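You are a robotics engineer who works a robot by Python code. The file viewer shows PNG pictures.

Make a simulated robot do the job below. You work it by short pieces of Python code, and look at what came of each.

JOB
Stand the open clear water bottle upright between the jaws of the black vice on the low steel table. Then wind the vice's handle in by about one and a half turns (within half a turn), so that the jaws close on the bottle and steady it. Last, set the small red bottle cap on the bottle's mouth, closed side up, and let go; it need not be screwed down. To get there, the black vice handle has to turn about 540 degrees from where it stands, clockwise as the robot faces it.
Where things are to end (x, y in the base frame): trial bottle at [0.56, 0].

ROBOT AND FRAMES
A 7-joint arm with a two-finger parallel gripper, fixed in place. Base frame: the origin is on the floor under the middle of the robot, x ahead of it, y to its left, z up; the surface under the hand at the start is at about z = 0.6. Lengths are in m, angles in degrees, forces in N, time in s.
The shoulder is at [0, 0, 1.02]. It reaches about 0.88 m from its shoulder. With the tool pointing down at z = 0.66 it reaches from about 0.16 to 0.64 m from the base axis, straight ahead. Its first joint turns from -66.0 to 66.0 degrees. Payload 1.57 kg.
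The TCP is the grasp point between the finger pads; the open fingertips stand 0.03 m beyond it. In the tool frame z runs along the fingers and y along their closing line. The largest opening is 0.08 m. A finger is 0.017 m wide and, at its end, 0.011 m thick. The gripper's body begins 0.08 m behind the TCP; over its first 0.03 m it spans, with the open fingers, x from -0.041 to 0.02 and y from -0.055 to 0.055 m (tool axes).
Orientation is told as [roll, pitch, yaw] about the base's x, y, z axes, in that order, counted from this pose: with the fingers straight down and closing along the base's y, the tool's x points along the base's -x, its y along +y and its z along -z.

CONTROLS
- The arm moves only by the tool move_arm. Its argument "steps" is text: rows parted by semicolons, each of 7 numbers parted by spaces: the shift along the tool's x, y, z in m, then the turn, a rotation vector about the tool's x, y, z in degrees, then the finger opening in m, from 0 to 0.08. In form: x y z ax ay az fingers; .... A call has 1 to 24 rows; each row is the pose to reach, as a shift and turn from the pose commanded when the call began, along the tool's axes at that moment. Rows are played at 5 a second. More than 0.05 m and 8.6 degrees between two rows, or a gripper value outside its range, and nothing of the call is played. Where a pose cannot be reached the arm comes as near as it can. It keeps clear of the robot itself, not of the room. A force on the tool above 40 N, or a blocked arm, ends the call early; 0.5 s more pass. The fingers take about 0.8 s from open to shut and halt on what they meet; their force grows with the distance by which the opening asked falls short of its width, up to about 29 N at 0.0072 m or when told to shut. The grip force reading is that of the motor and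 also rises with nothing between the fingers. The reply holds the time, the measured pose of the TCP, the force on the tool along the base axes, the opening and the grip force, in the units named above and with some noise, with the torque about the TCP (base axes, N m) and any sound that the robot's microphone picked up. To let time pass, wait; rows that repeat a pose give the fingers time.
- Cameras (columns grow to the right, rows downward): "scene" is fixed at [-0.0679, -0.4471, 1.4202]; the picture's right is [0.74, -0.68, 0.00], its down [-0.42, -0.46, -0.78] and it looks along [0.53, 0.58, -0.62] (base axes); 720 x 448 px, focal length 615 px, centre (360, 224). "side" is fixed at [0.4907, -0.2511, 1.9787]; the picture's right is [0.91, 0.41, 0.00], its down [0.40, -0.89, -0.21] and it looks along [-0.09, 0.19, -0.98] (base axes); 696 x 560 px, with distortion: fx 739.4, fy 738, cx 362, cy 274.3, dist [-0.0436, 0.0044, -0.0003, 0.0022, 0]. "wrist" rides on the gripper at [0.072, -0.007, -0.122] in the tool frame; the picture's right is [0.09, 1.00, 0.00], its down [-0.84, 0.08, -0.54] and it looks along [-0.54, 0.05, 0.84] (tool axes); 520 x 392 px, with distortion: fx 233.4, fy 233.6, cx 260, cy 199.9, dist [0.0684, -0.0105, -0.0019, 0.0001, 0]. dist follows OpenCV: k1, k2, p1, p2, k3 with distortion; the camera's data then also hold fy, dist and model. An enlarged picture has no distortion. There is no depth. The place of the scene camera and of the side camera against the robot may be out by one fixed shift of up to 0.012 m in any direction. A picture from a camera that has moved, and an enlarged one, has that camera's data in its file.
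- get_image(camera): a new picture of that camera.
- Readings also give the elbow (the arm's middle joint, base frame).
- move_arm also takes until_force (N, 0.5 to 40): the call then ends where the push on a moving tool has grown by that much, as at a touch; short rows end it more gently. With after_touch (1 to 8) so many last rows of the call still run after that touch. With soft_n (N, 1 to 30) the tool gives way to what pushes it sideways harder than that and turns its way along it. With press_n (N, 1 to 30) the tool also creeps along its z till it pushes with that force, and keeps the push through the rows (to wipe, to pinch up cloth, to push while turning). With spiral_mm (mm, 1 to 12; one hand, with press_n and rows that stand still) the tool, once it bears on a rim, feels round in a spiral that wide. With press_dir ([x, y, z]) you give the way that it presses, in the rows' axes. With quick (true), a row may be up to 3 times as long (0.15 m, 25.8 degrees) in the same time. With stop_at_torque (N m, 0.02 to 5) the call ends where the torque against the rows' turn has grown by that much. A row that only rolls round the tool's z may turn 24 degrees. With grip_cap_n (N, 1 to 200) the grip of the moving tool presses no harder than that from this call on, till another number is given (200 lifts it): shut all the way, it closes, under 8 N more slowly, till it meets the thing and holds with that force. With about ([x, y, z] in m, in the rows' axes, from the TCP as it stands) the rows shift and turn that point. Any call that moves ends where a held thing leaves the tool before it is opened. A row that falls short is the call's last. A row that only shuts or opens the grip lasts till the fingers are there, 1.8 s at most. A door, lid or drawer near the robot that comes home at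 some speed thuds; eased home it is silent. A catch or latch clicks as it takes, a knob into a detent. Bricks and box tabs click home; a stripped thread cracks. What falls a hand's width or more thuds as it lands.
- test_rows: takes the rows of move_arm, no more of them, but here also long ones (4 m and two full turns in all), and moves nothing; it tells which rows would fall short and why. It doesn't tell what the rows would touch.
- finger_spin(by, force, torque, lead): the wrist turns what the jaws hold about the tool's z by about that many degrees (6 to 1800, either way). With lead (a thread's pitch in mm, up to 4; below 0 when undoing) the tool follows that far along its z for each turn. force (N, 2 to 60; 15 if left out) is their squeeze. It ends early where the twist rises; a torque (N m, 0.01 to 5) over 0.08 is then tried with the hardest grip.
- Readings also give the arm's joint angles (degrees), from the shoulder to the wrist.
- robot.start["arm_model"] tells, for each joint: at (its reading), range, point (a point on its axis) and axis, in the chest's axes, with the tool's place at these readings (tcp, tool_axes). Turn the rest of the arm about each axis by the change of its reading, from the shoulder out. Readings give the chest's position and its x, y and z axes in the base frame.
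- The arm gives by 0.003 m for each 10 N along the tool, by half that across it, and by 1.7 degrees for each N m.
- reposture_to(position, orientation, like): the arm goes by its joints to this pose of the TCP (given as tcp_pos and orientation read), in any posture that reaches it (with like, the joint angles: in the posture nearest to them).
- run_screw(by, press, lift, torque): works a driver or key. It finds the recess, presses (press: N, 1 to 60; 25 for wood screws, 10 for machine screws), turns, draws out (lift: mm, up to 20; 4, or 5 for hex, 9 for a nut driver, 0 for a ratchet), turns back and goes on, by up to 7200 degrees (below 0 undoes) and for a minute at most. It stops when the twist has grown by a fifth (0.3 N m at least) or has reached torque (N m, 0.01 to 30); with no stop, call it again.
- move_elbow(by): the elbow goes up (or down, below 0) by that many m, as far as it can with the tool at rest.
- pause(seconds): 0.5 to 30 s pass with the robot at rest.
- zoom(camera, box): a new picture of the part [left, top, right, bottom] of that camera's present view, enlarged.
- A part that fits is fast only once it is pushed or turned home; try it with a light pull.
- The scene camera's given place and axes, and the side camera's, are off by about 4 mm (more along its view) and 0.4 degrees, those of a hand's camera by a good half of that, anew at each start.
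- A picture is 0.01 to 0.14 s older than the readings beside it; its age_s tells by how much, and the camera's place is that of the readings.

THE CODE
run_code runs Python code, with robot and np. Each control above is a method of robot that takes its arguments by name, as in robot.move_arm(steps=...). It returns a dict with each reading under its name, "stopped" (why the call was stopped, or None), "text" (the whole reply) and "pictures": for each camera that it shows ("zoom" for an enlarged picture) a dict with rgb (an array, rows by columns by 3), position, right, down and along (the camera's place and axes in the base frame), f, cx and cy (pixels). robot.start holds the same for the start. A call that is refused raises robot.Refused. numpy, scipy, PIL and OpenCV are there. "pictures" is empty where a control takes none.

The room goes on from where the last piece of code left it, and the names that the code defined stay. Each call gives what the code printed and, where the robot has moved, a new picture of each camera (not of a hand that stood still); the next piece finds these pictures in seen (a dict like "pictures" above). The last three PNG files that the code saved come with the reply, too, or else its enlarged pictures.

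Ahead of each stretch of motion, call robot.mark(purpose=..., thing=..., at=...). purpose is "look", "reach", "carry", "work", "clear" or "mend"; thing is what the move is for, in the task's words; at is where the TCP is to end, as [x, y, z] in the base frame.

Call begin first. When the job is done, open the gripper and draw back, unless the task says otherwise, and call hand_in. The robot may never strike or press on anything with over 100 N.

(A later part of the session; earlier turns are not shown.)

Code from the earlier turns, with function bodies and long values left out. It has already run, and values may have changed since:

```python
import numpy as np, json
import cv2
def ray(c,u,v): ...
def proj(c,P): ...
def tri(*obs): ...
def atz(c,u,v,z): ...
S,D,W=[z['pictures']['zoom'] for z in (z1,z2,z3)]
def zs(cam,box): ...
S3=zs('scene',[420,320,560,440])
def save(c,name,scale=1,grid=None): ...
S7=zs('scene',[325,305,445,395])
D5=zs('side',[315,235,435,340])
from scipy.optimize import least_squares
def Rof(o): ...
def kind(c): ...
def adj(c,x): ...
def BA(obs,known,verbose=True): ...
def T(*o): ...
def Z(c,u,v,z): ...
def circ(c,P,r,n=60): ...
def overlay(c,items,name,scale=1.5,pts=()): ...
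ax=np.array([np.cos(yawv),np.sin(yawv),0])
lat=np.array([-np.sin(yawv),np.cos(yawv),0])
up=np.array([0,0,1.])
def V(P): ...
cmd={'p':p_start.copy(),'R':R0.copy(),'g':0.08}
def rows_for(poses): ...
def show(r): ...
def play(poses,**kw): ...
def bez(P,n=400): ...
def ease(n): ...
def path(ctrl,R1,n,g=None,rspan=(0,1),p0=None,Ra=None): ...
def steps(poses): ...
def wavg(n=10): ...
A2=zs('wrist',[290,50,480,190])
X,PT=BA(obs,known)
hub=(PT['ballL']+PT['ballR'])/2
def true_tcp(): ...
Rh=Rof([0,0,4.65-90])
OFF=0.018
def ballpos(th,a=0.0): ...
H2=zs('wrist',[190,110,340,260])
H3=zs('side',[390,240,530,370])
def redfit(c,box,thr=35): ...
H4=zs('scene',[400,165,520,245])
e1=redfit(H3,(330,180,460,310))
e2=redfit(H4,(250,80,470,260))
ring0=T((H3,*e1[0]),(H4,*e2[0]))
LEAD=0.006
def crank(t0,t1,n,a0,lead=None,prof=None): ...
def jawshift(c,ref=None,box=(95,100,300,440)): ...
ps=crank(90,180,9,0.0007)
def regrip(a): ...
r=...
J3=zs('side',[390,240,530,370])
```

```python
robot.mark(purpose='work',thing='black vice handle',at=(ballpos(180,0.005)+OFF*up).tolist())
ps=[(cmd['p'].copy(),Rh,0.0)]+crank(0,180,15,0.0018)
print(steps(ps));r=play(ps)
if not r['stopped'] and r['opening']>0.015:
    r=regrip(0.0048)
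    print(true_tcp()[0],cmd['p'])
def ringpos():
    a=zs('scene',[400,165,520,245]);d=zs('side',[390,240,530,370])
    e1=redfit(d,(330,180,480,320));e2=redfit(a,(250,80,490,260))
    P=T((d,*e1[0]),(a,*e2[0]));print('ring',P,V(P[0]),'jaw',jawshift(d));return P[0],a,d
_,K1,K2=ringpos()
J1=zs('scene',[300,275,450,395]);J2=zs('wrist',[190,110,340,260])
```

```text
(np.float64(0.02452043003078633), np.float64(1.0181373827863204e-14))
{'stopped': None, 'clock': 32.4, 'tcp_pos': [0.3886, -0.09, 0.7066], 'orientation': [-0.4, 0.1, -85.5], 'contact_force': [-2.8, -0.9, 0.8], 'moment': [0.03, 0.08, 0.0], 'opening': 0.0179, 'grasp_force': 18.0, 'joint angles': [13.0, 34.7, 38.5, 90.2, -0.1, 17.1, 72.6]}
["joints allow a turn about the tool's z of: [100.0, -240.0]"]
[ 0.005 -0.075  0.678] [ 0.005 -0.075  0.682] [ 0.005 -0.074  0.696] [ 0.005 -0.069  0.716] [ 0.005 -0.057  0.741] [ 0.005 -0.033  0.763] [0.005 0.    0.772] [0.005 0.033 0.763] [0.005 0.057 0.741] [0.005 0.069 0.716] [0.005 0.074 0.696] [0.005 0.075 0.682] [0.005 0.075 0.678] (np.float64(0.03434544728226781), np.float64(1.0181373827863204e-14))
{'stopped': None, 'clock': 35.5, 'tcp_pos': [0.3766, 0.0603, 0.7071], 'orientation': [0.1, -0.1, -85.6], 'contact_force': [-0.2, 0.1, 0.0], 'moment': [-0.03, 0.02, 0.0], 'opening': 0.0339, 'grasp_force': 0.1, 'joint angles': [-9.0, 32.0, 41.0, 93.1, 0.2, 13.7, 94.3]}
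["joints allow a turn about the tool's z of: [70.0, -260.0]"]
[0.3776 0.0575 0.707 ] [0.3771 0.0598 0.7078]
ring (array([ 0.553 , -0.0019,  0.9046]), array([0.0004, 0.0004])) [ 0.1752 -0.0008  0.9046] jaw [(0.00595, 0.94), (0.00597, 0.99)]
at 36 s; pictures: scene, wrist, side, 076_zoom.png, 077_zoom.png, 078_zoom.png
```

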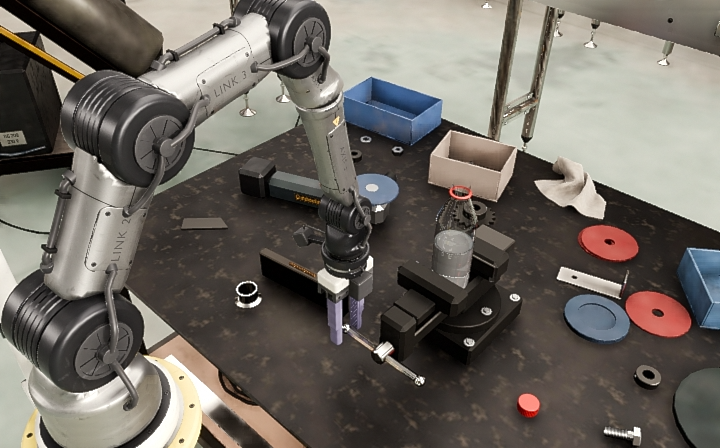

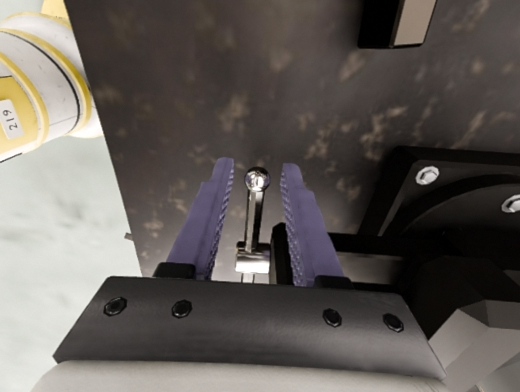

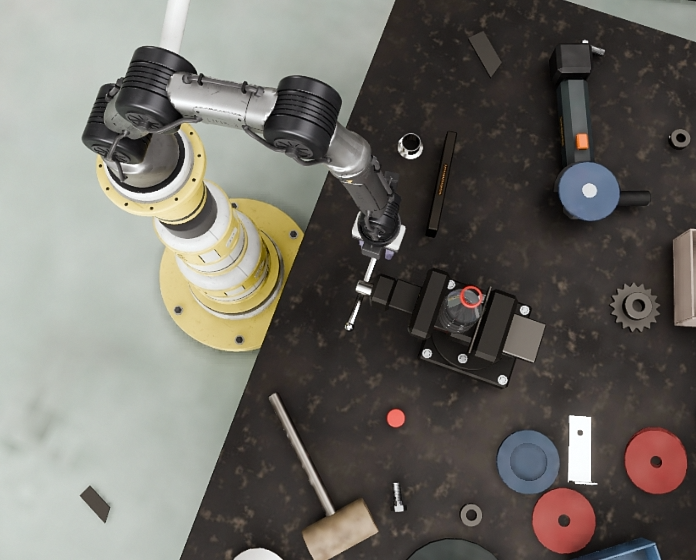

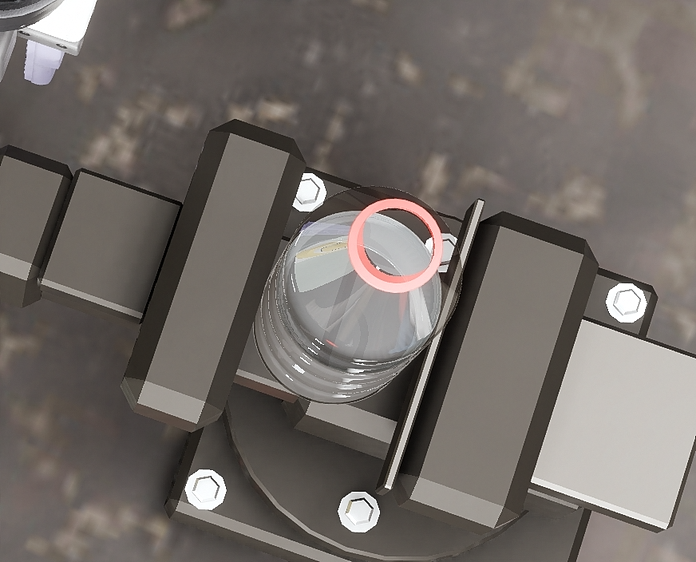

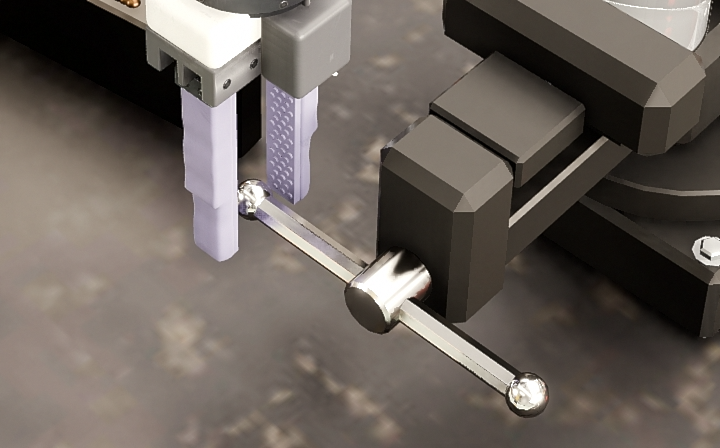

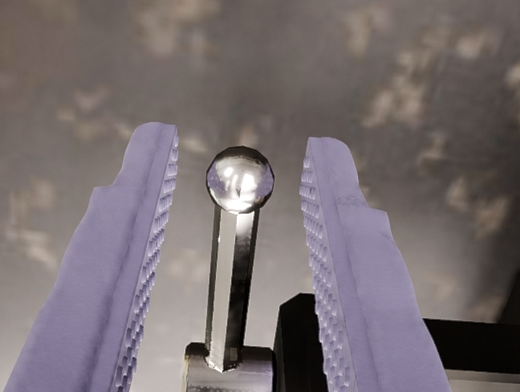

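```python
robot.mark(purpose='work',thing='black vice handle',at=(ballpos(180,0.008)+OFF*up).tolist())
ps=[(cmd['p'].copy(),Rh,0.0)]+crank(0,80,8,0.0048)
r=play(ps)
_,K1,K2=ringpos()
if not r['stopped'] and r['opening']>0.015 and np.hypot(*r['contact_force'][1:])<5:
    ps=crank(80,180,20,0.0048+0.006*80/360,prof=np.arange(1,21)/20)
    r=play(ps,until_force=9)
    print(true_tcp()[0],cmd['p'])
    _,K1,K2=ringpos()
J2=zs('wrist',[190,110,340,260])
```

```text
{'stopped': None, 'clock': 38.5, 'tcp_pos': [0.3823, -0.0028, 0.781], 'orientation': [0.0, 0.0, -85.5], 'contact_force': [-2.1, 1.8, -0.2], 'moment': [0.07, 0.02, 0.02], 'opening': 0.0179, 'grasp_force': 17.7, 'joint angles': [0.5, 22.7, 37.0, 97.8, 0.6, 22.4, 84.5]}
["joints allow a turn about the tool's z of: [80.0, -250.0]"]
ring (array([ 0.5543, -0.0019,  0.9046]), array([0.0004, 0.0004])) [ 0.1764 -0.0008  0.9046] jaw [(0.00729, 0.93), (0.00729, 0.99)]
{'stopped': None, 'clock': 44.2, 'tcp_pos': [0.3919, -0.0908, 0.708], 'orientation': [-0.1, 0.2, -85.6], 'contact_force': [-4.3, 1.1, 0.4], 'moment': [0.08, 0.05, 0.02], 'opening': 0.0179, 'grasp_force': 17.5, 'joint angles': [13.0, 34.2, 39.2, 89.4, 0.6, 17.3, 71.9]}
["joints allow a turn about the tool's z of: [100.0, -240.0]"]
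[ 0.3915 -0.0913  0.7084] [ 0.3922 -0.0894  0.7078]
ring (array([ 0.556 , -0.0018,  0.9046]), array([0.0004, 0.0004])) [ 0.1781 -0.0009  0.9046] jaw [(0.00894, 0.91), (0.00897, 0.99)]
at 44 s; pictures: scene, wrist, side, 085_zoom.png, 086_zoom.png, 087_zoom.png
```

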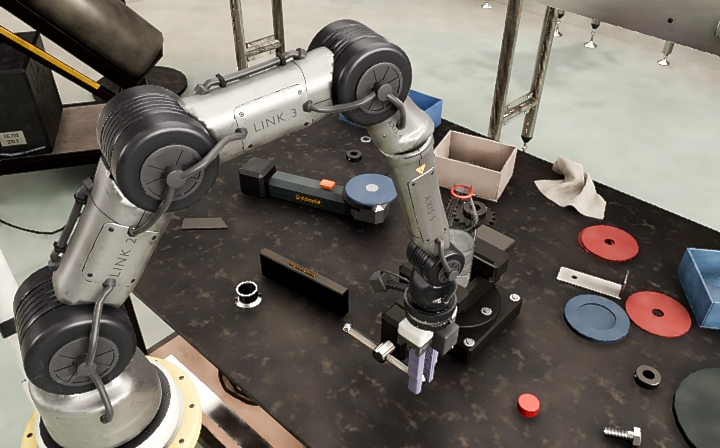

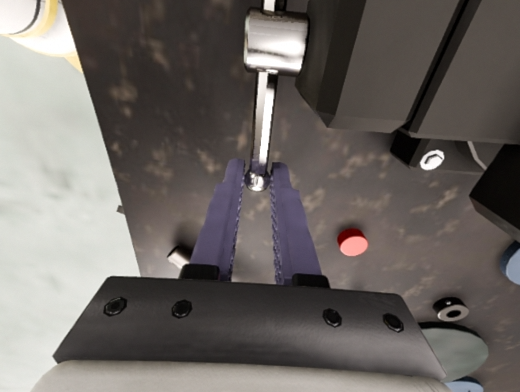

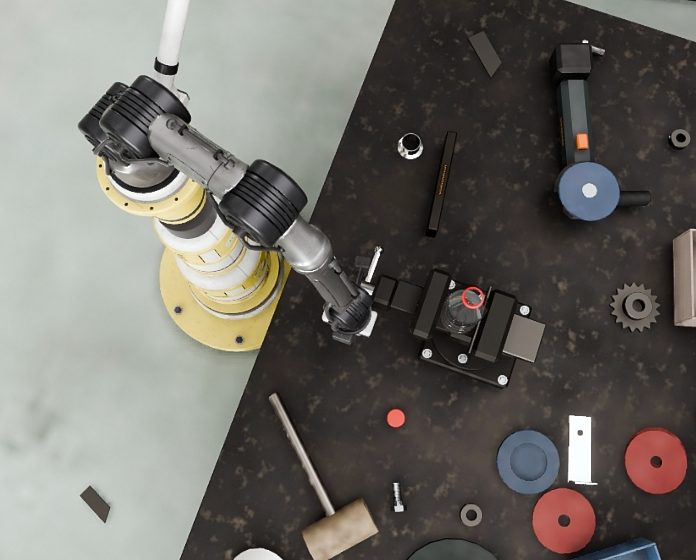

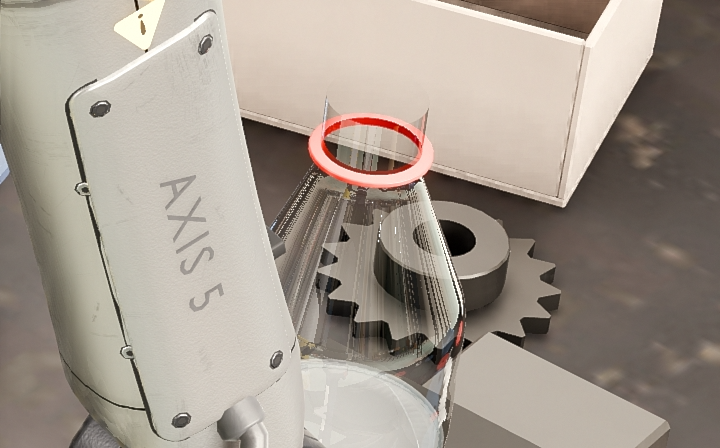

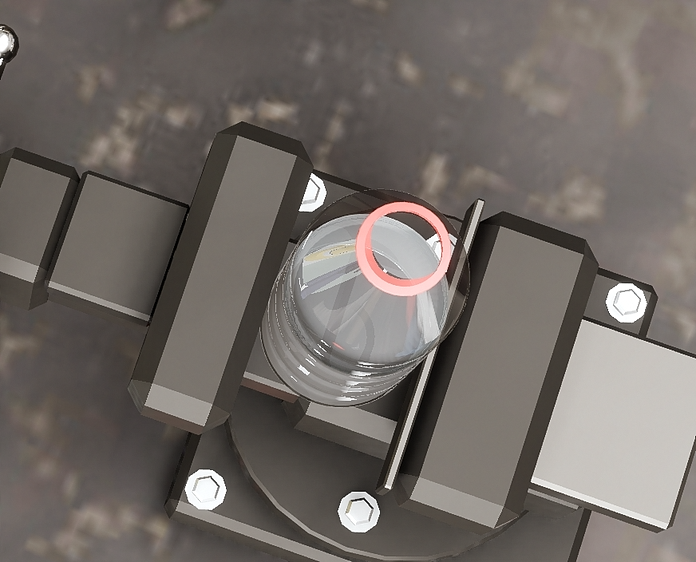

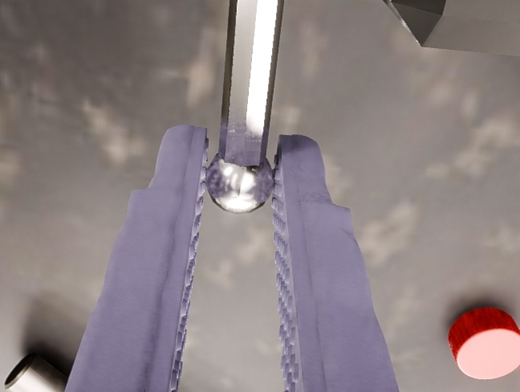

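```python
def shift(c,ref,box,z):
    g0=cv2.cvtColor(ref['rgb'],cv2.COLOR_RGB2GRAY).astype(np.float32);g1=cv2.cvtColor(c['rgb'],cv2.COLOR_RGB2GRAY).astype(np.float32)
    x0,y0,x1,y1=box
    m=cv2.matchTemplate(g1[y0-6:y1+6,x0-6:x1+6],g0[y0:y1,x0:x1],cv2.TM_CCOEFF_NORMED)
    m=cv2.resize(m,None,fx=16,fy=16,interpolation=cv2.INTER_CUBIC);_,mx,_,loc=cv2.minMaxLoc(m)
    dx=(loc[0]+.5)/16-.5-6;dy=(loc[1]+.5)/16-.5-6
    return round(float((Z(ref,x0+dx,y0+dy,z)-Z(ref,x0,y0,z))@ax),5),round(mx,2)
def plate(c): return shift(c,H3,(468,195,490,214),.768),shift(c,H3,(378,455,400,495),.768)
print('plate',plate(K2))
L1=zs('side',[425,265,535,355])
L2=zs('scene',[410,215,530,295])
rp=np.array([0.556,-0.0018,0.9046])
overlay(L1,[([rp[0],rp[1],0.765],0.032)],'a.png')
im=np.hstack([H3['rgb'][180:510,340:520],K2['rgb'][180:510,340:520]]);save(im,'b.png',3)
save(L2,'c.png')
```

```text
plate ((-1e-05, 1.0), (-1e-05, 1.0))
at 44 s; pictures: a.png, b.png, c.png
```

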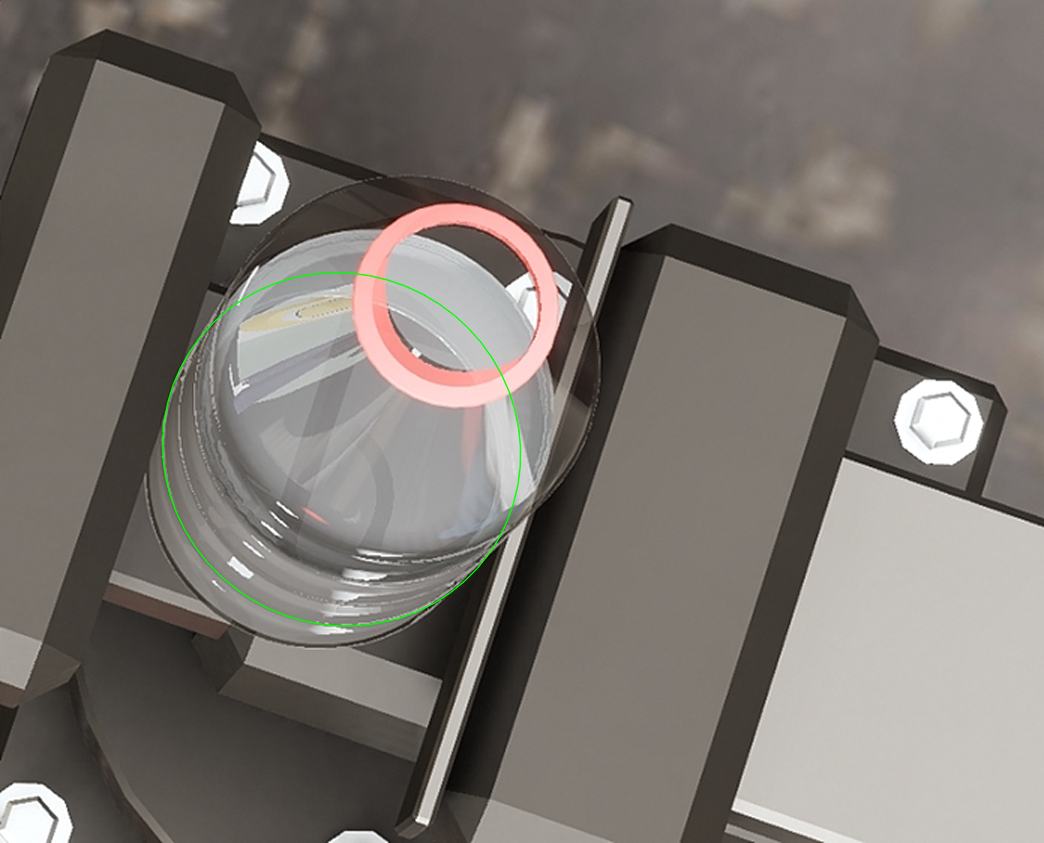

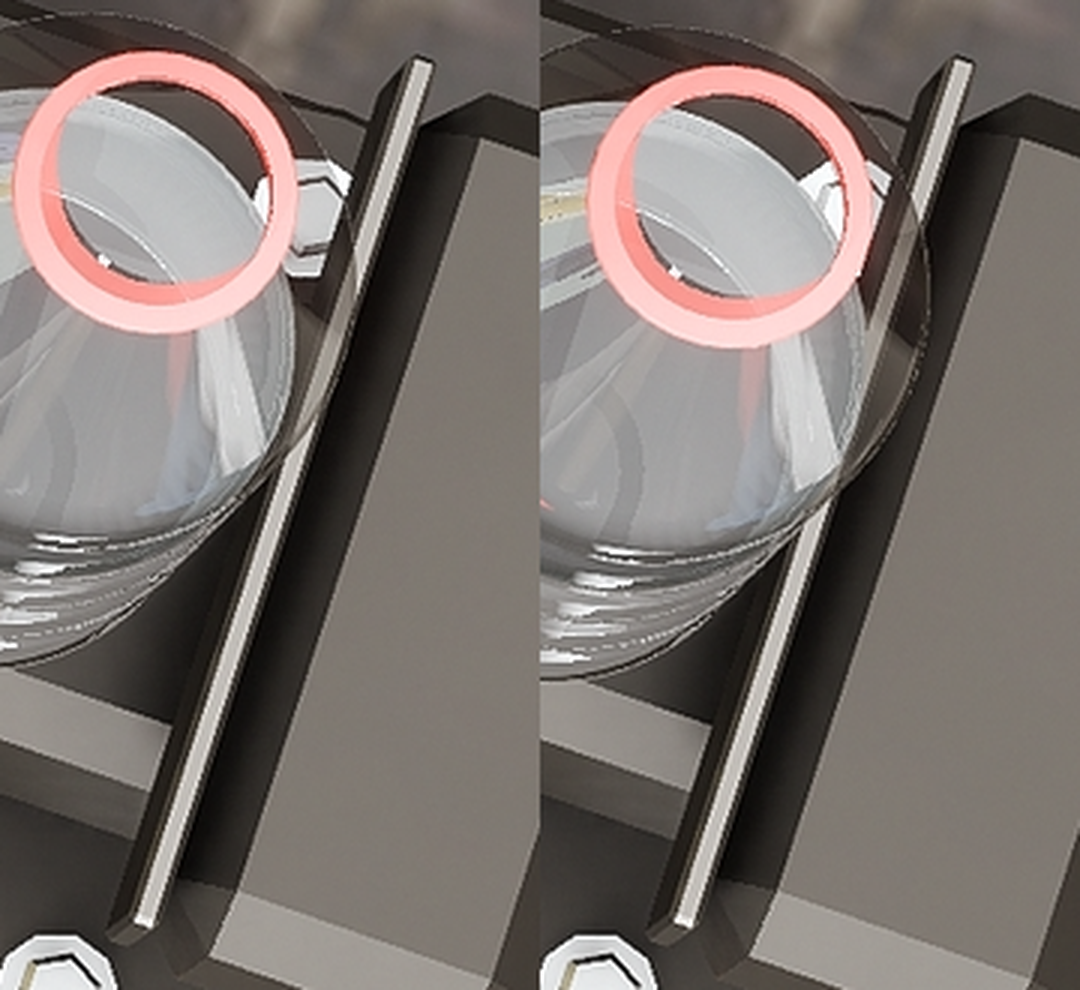

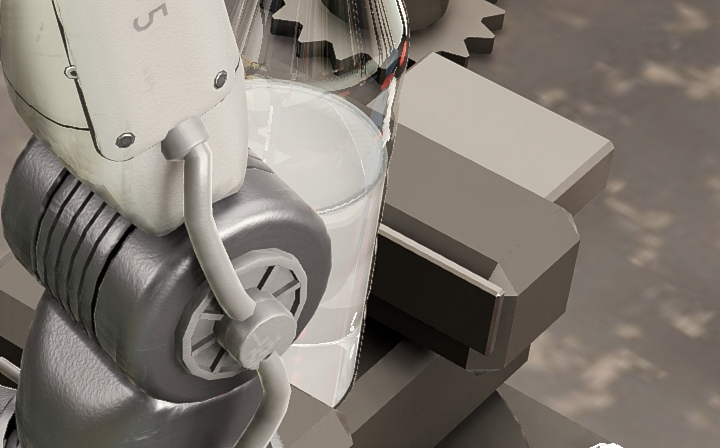

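```python
robot.mark(purpose='work',thing='black vice handle',at=(ballpos(216,0.008)+OFF*up).tolist())
ps=crank(180,216,10,0.0075,prof=np.arange(1,11)/10)
print(robot.test_rows(steps=rows_for(ps))['text'])
r=play(ps,until_force=7)
print(true_tcp()[0],cmd['p'])
_,K1,K2=ringpos();print('plate',plate(K2))
J1=zs('scene',[300,285,450,415])
```

```text
every row is in reach
{'stopped': "stopped in row 10: the force on the tool changed by as much as was asked; the commanded pose now lies on the row's line, as far along as the tool got", 'clock': 46.8, 'tcp_pos': [0.3912, -0.0791, 0.6687], 'orientation': [0.1, 0.1, -85.5], 'contact_force': [-0.5, 0.5, -1.0], 'moment': [-0.02, 0.0, 0.03], 'opening': 0.0179, 'grasp_force': 17.4, 'joint angles': [11.6, 39.3, 40.9, 86.5, 0.5, 13.3, 73.5]}
["joints allow a turn about the tool's z of: [100.0, -240.0]", "stopped in row 10: the force on the tool changed by as much as was asked; the commanded pose now lies on the row's line, as far along as the tool got"]
[ 0.3903 -0.0822  0.6704] [ 0.3912 -0.0791  0.6687]
ring (array([ 0.5562, -0.0017,  0.9046]), array([0.0003, 0.0003])) [ 0.1783 -0.0008  0.9046] jaw [(0.00947, 0.92), (0.00943, 0.99)]
plate ((-1e-05, 1.0), (-1e-05, 1.0))
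at 47 s; pictures: scene, wrist, side, 094_zoom.png, 095_zoom.png, 096_zoom.png
```

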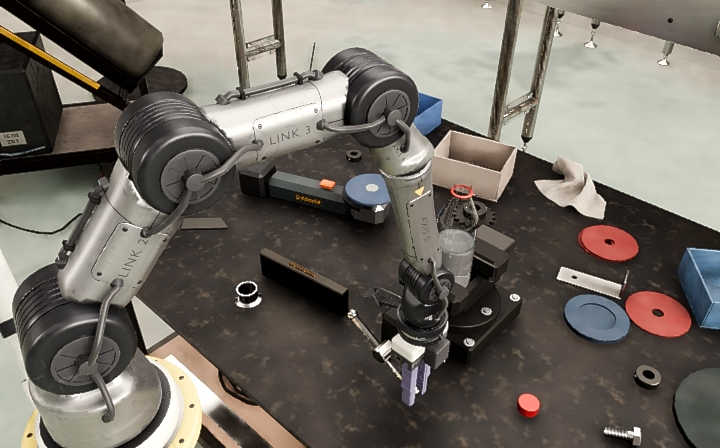

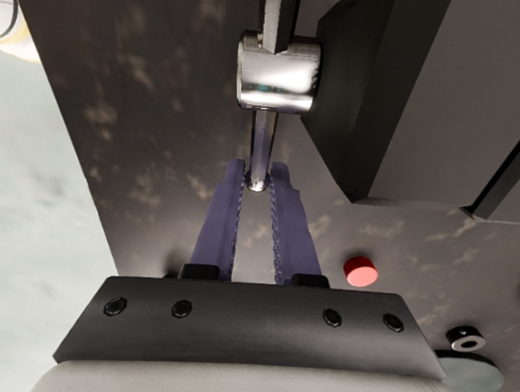

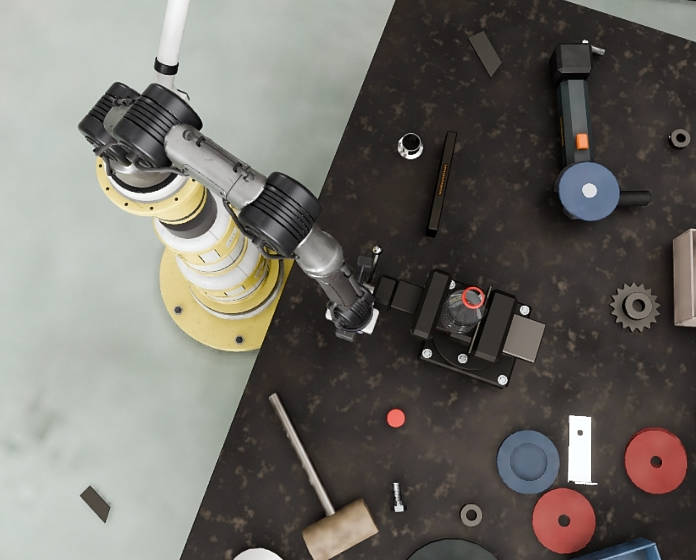

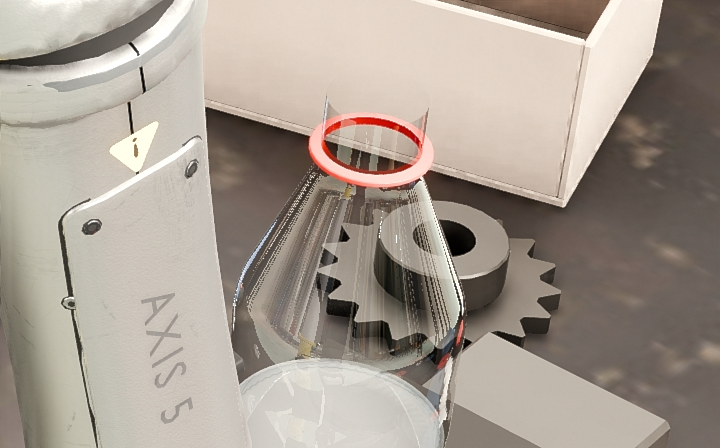

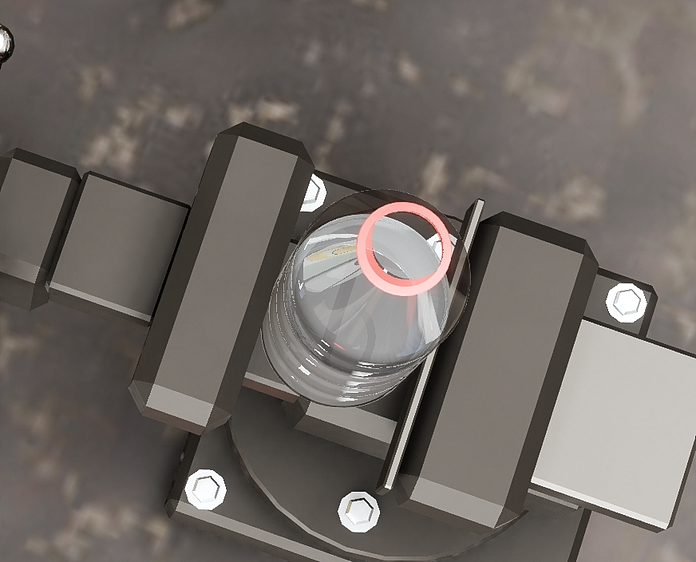

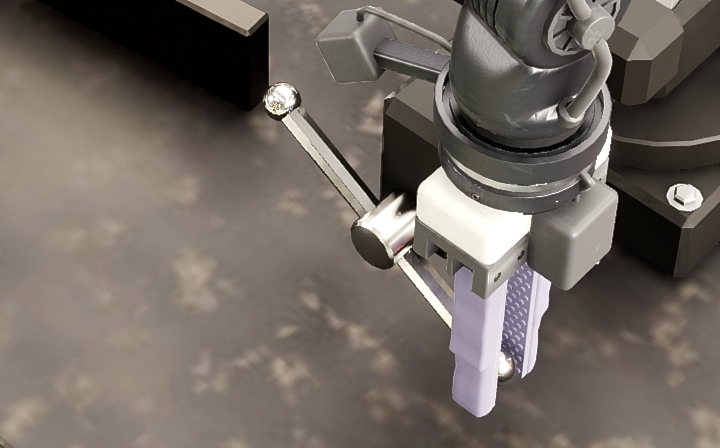

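```python
Q1=zs('wrist',[315,235,405,305]);e=redfit(Q1,(0,0,520,392));print(e,proj(adj(Q1,X),PT['cap']-0.008*up))
cp=PT['cap'].copy()
tp,tR=true_tcp()
th=np.degrees(np.arctan2((tp-OFF*up-hub)@up,(tp-hub)@lat))%360;print('angle',th+360)
cmd.update(p=ballpos(th,0.008)+OFF*up,R=Rh)
p0=cmd['p'].copy();away=p0-0.03*lat+0.012*up
robot.mark(purpose='clear',thing='black vice handle',at=away.tolist())
r=play([(p0,Rh,0.036)]+path([away],Rh,3,0.036))
Rc=Rof([0,0,-55]);gc=np.array([cp[0],cp[1],0.6355])
robot.mark(purpose='reach',thing='small red bottle cap',at=gc.tolist())
ps=path([away+[0.02,-0.06,0.02],gc+0.085*up,gc],Rc,11,lambda t:min(0.052,0.036+0.04*t),rspan=(0,0.8))
print(steps(ps));r=play(ps)
print(true_tcp()[0],cmd['p'])
Q2=zs('wrist',[190,110,340,240]);Q3=zs('scene',[470,355,590,440])
```

```text
((265.3811340332031, 198.75424194335938), (157.23046875, 187.4313507080078), 114.08817291259766) [[276.3907 188.7888]]
angle 568.9365947789286
{'stopped': None, 'clock': 48.3, 'tcp_pos': [0.3941, -0.11, 0.682], 'orientation': [0.1, 0.1, -85.5], 'contact_force': [-0.3, 1.5, -0.1], 'moment': [0.03, -0.01, -0.02], 'opening': 0.0358, 'grasp_force': 0.0, 'joint angles': [15.6, 38.5, 39.6, 86.0, 0.6, 15.8, 69.3]}
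["joints allow a turn about the tool's z of: [100.0, -240.0]"]
(np.float64(0.02932698360400328), np.float64(4.417084788063568))
{'stopped': None, 'clock': 50.8, 'tcp_pos': [0.5308, -0.1971, 0.6331], 'orientation': [-0.1, 0.0, -55.1], 'contact_force': [0.5, -0.5, -0.7], 'moment': [-0.02, 0.04, 0.03], 'opening': 0.0533, 'grasp_force': 0.1, 'joint angles': [20.4, 69.2, 20.6, 50.0, -0.2, 40.3, 34.8]}
["joints allow a turn about the tool's z of: [130.0, -200.0]"]
[ 0.5323 -0.1994  0.6347] [ 0.5307 -0.1986  0.6355]
at 51 s; pictures: scene, wrist, side, 098_zoom.png, 103_zoom.png, 104_zoom.png
```

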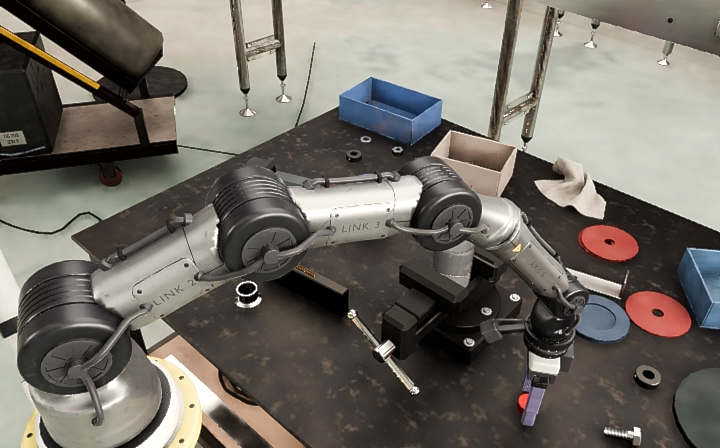

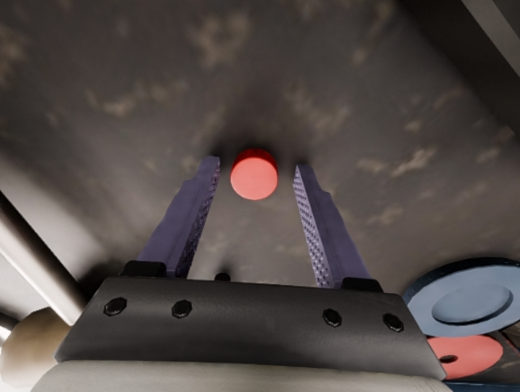

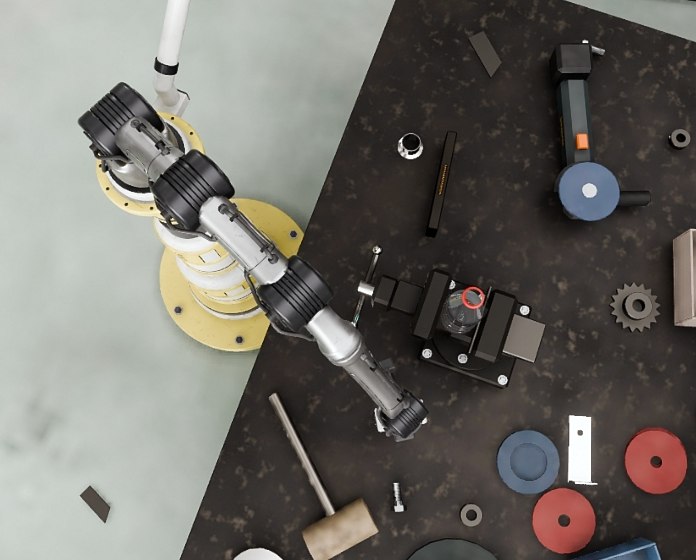

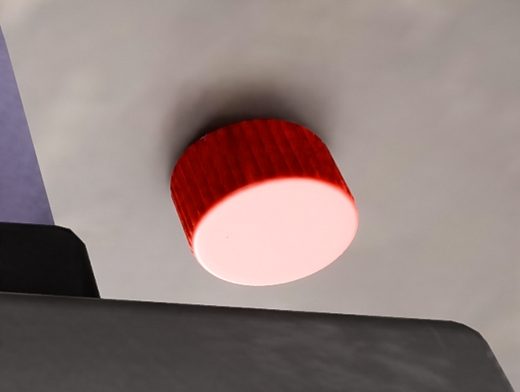

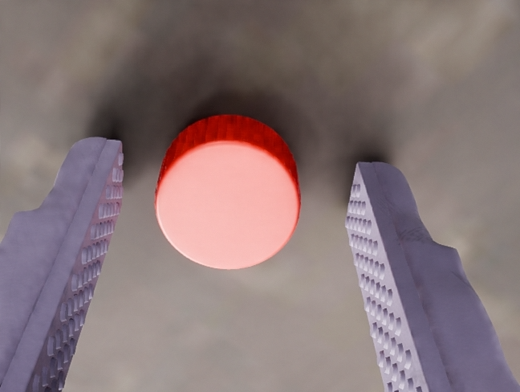

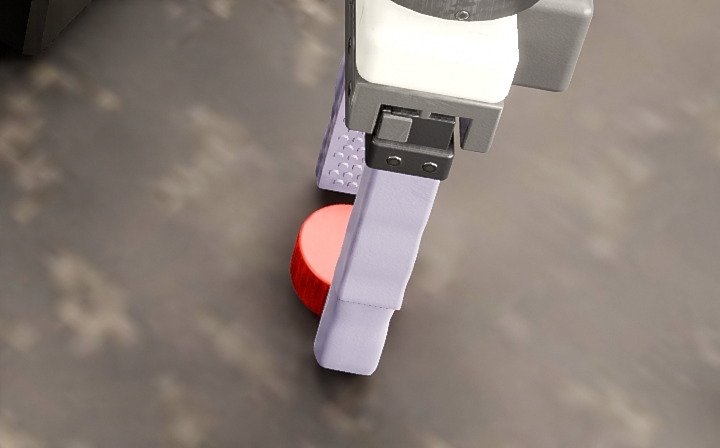

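```python
P=T((Q2,227.5,204.5),(Q1,276.5,232),(S3,505,307.5),(D,235,491.5));print(P)
P2=T((Q2,227.5,204.5),(Q1,276.5,232));print(P2)
tp,tR=true_tcp()
for q in (P[0],P2[0],Z(Q2,227.5,204.5,0.616)): print(tR.T@(q-tp))
# fingertip check in the wrist picture
for sy in (-1,1):
    for sx in (1,-1): print(sy,sx,proj(adj(Q2,X),tp+tR@[sx*0.0075,sy*0.0267,0.03]))
q=Z(Q2,227.5,204.5,0.616)
overlay(Q2,[(q,0.016),(q-0.016*up,0.016)],'a.png',2,pts=[tp+tR@[sx*0.0075,sy*0.0267,0.03] for sx in(1,-1) for sy in (1,-1)]+[tp+tR@[0,sy*0.0267,zz] for sy in (1,-1) for zz in (0.02,0,-0.02)])
overlay(Q3,[(cp,0.016),(cp-0.016*up,0.016)],'b.png',1.5,pts=[tp+tR@[sx*0.0075,sy*0.0267,0.03] for sx in(1,-1) for sy in (1,-1)])
```

```text
(array([ 0.5297, -0.1994,  0.618 ]), array([0.0014, 0.0022, 0.0005, 0.0013]))
(array([ 0.5305, -0.2016,  0.6159]), array([0.0016, 0.0016]))
[ 0.0015 -0.0021  0.0167]
[-0.0008 -0.0026  0.0188]
[-0.0006 -0.001   0.0187]
-1 1 [[118.333  139.6124]]
-1 -1 [[118.3606 198.6998]]
1 1 [[351.9181 160.827 ]]
1 -1 [[340.8576 217.979 ]]
at 51 s; pictures: a.png, b.png
```

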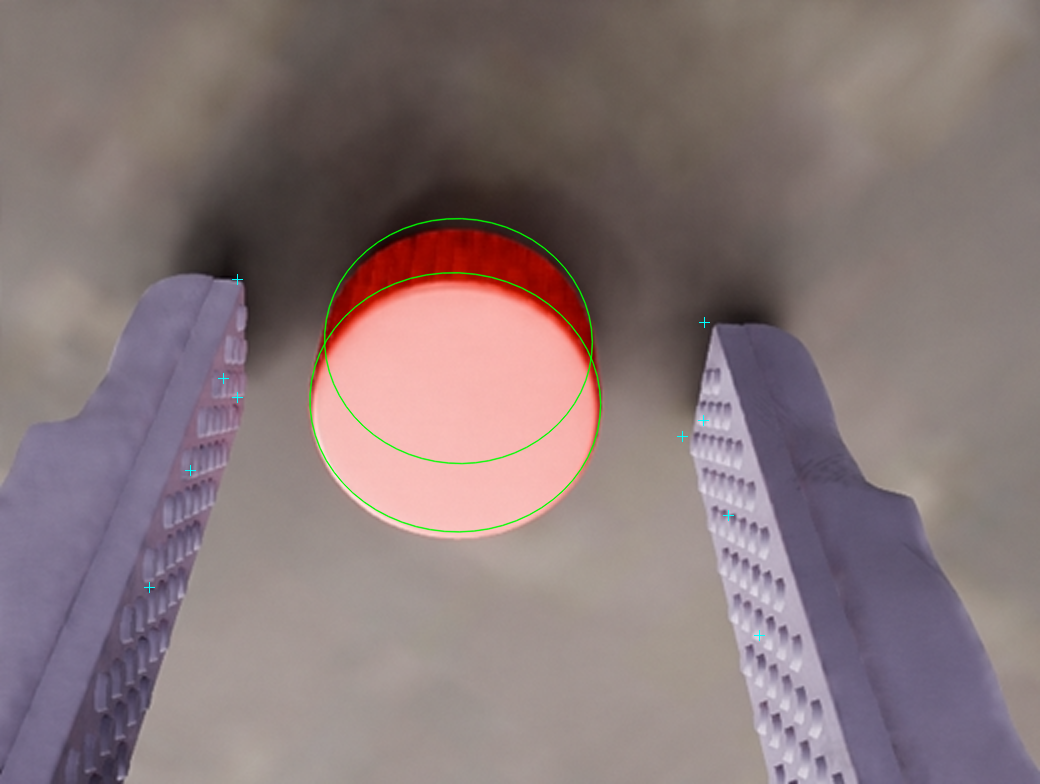

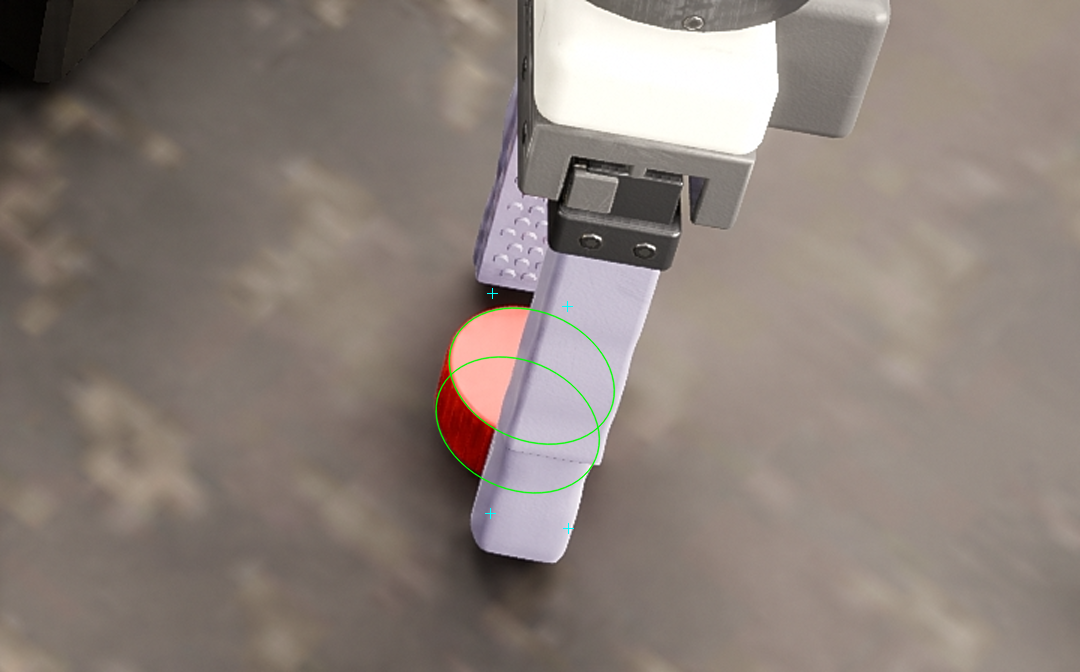

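```python
r=play([(cmd['p'].copy(),Rc,0.0)],grip_cap_n=12)
Q4=zs('wrist',[190,110,340,240]);tp_grip,_=true_tcp()
ring=np.array([0.5562,-0.0017,0.9046])
hov=np.array([ring[0],ring[1],0.963])
if 0.027<r['opening']<0.036:
    p0=cmd['p'].copy()
    ps=path([[p0[0],p0[1],0.90],[p0[0]+0.003,p0[1]+0.02,1.02],[hov[0],hov[1],1.03],hov],Rc,18,0.0)
    for p,_,_ in ps: print(np.round([np.linalg.norm(p[:2]-ring[:2]),p[2]-0.035],3),end=' ')
    print(steps(ps),robot.test_rows(steps=rows_for(ps))['text'])
    robot.mark(purpose='carry',thing='small red bottle cap',at=[ring[0],ring[1],0.94])
    r=play(ps)
    print(true_tcp(),cmd['p'])
    U1=zs('wrist',[190,110,340,240]);U2=zs('scene',[400,145,520,220])
```

```text
{'stopped': None, 'clock': 52.6, 'tcp_pos': [0.531, -0.1972, 0.6333], 'orientation': [-0.1, 0.0, -55.3], 'contact_force': [0.0, -0.4, -0.3], 'moment': [0.0, -0.01, 0.0], 'opening': 0.0321, 'grasp_force': 11.6, 'joint angles': [20.4, 69.1, 20.6, 50.0, -0.2, 40.3, 34.8]}
['mean force: [0.15, 0.03, -0.04]', "joints allow a turn about the tool's z of: [130.0, -200.0]"]
[0.199 0.604] [0.199 0.616] [0.198 0.634] [0.198 0.659] [0.197 0.69 ] [0.195 0.726] [0.192 0.765] [0.185 0.807] [0.175 0.849] [0.158 0.889] [0.134 0.924] [0.104 0.949] [0.071 0.962] [0.04  0.963] [0.016 0.956] [0.004 0.943] [0.    0.932] [0.    0.928] (np.float64(0.04351047054989502), np.float64(0.0)) every row is in reach
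{'stopped': None, 'clock': 56.5, 'tcp_pos': [0.5567, -0.0007, 0.9609], 'orientation': [-0.2, -0.1, -55.0], 'contact_force': [-0.1, -0.2, -0.6], 'moment': [-0.02, -0.01, 0.02], 'opening': 0.032, 'grasp_force': 10.8, 'joint angles': [0.1, 38.3, 12.3, 60.7, -0.1, 68.8, 55.1]}
["joints allow a turn about the tool's z of: [110.0, -220.0]"]
(array([ 0.5564, -0.0029,  0.9613]), array([[-0.5698,  0.8218, -0.0027],
       [ 0.8218,  0.5698,  0.0012],
       [ 0.0025, -0.0015, -1.    ]])) [ 0.5562 -0.0017  0.963 ]
at 57 s; pictures: scene, wrist, side, 108_zoom.png, 113_zoom.png, 114_zoom.png
```

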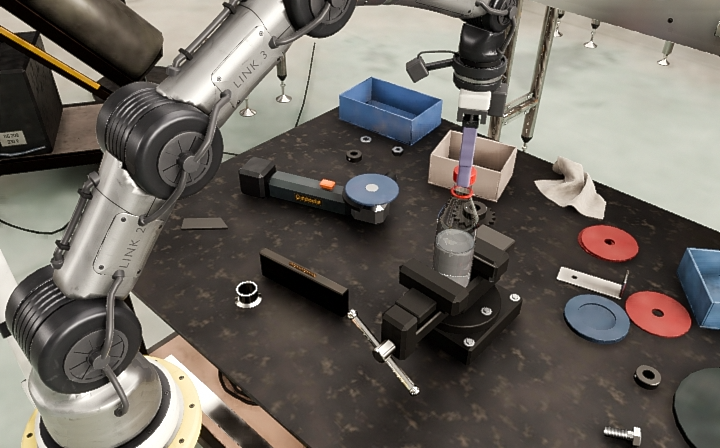

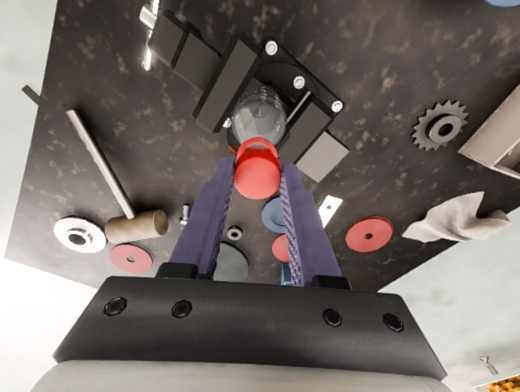

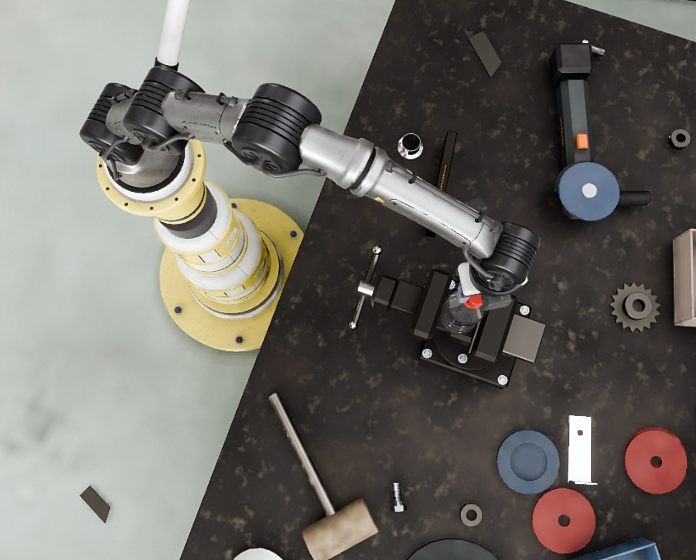

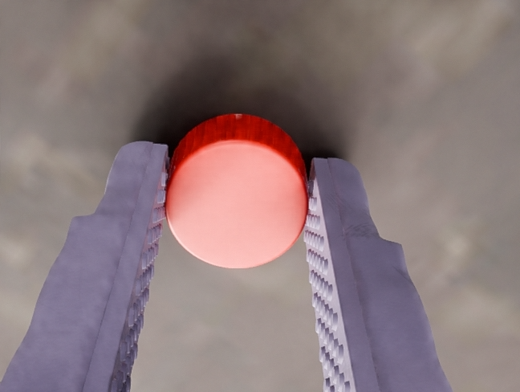

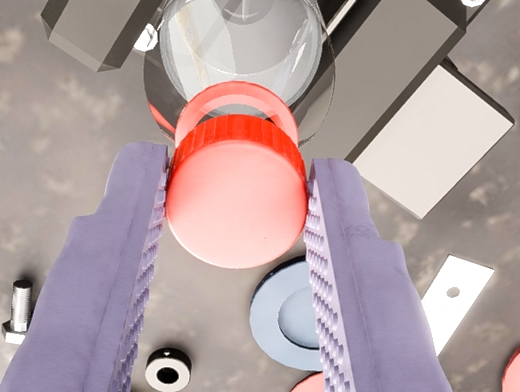

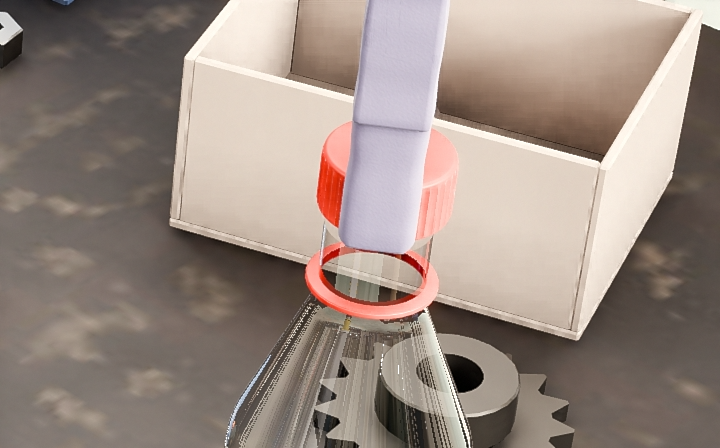

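```python
def hull_pts(c,box,thr=35,excl=None):
    im=c['rgb'].astype(int);x0,y0,x1,y1=box
    m=((im[...,0]-np.maximum(im[...,1],im[...,2]))>thr).astype(np.uint8);mm=np.zeros_like(m);mm[y0:y1,x0:x1]=m[y0:y1,x0:x1]
    return mm
mS=hull_pts(U2,(290,110,480,330),40);mW=hull_pts(U1,(160,70,320,280),40)
def LR(m,rows,x0=0):
    out=[]
    for y in rows:
        xs=np.nonzero(m[y,x0:])[0]+x0
        if len(xs): out+=[(xs[0]-.5,y),(xs[-1]+.5,y)]
    return out
def TB(m,cols,top=True):
    out=[]
    for x in cols:
        ys=np.nonzero(m[:,x])[0]
        if len(ys): out.append((x,ys[0]-.5 if top else ys[-1]+.5))
    return out
capS=LR(mS,range(135,225,3));ringS=LR(mS,range(262,308,2))+TB(mS,range(330,420,5),False)
capW=LR(mW,range(160,255,4))+TB(mW,range(195,280,5),False);ringW=TB(mW,range(192,285,4))+LR(mW,range(105,128,3),172)
def sd(c,P,r,h,pts):
    q=np.vstack([circ(c,P,r,240),circ(c,np.array(P)-h*up,r,240)]);cen=q.mean(0)
    a=np.linspace(0,2*np.pi,720,endpoint=False);N=np.stack([np.cos(a),np.sin(a)],1);sup=(q@N.T).max(0)
    return (np.array(pts)@N.T-sup).max(1)
fc=least_squares(lambda v:np.r_[sd(U2,v[:3],v[3],v[4],capS),sd(U1,v[:3],v[3],v[4],capW+[(236,115)])],[.556,-.002,.943,.0165,.015],x_scale=.001,diff_step=1e-5,loss='soft_l1')
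fr=least_squares(lambda v:np.r_[sd(U2,v[:3],v[3],.001,ringS),sd(U1,v[:3],v[3],.001,ringW)],[.556,-.002,.905,.0165],x_scale=.001,diff_step=1e-5,loss='soft_l1')
np.set_printoptions(precision=5)
print(fc.x,np.abs(fc.fun).mean(),fr.x,np.abs(fr.fun).mean());dxy=fr.x[:2]-fc.x[:2];print('correction',dxy)
it=[(fc.x[:3],fc.x[3]),(fc.x[:3]-fc.x[4]*up,fc.x[3]),(fr.x[:3],fr.x[3])]
overlay(U1,it,'a.png',2);overlay(U2,it+[(fr.x[:3]+0.014*up,0.0132)],'b.png',2)
```

```text
[ 0.55689 -0.00167  0.94088  0.01637  0.01438] 4.501041553176063 [ 0.55621 -0.00244  0.90472  0.01597] 2.486113979245976
correction [-0.00069 -0.00077]
at 57 s; pictures: a.png, b.png
```

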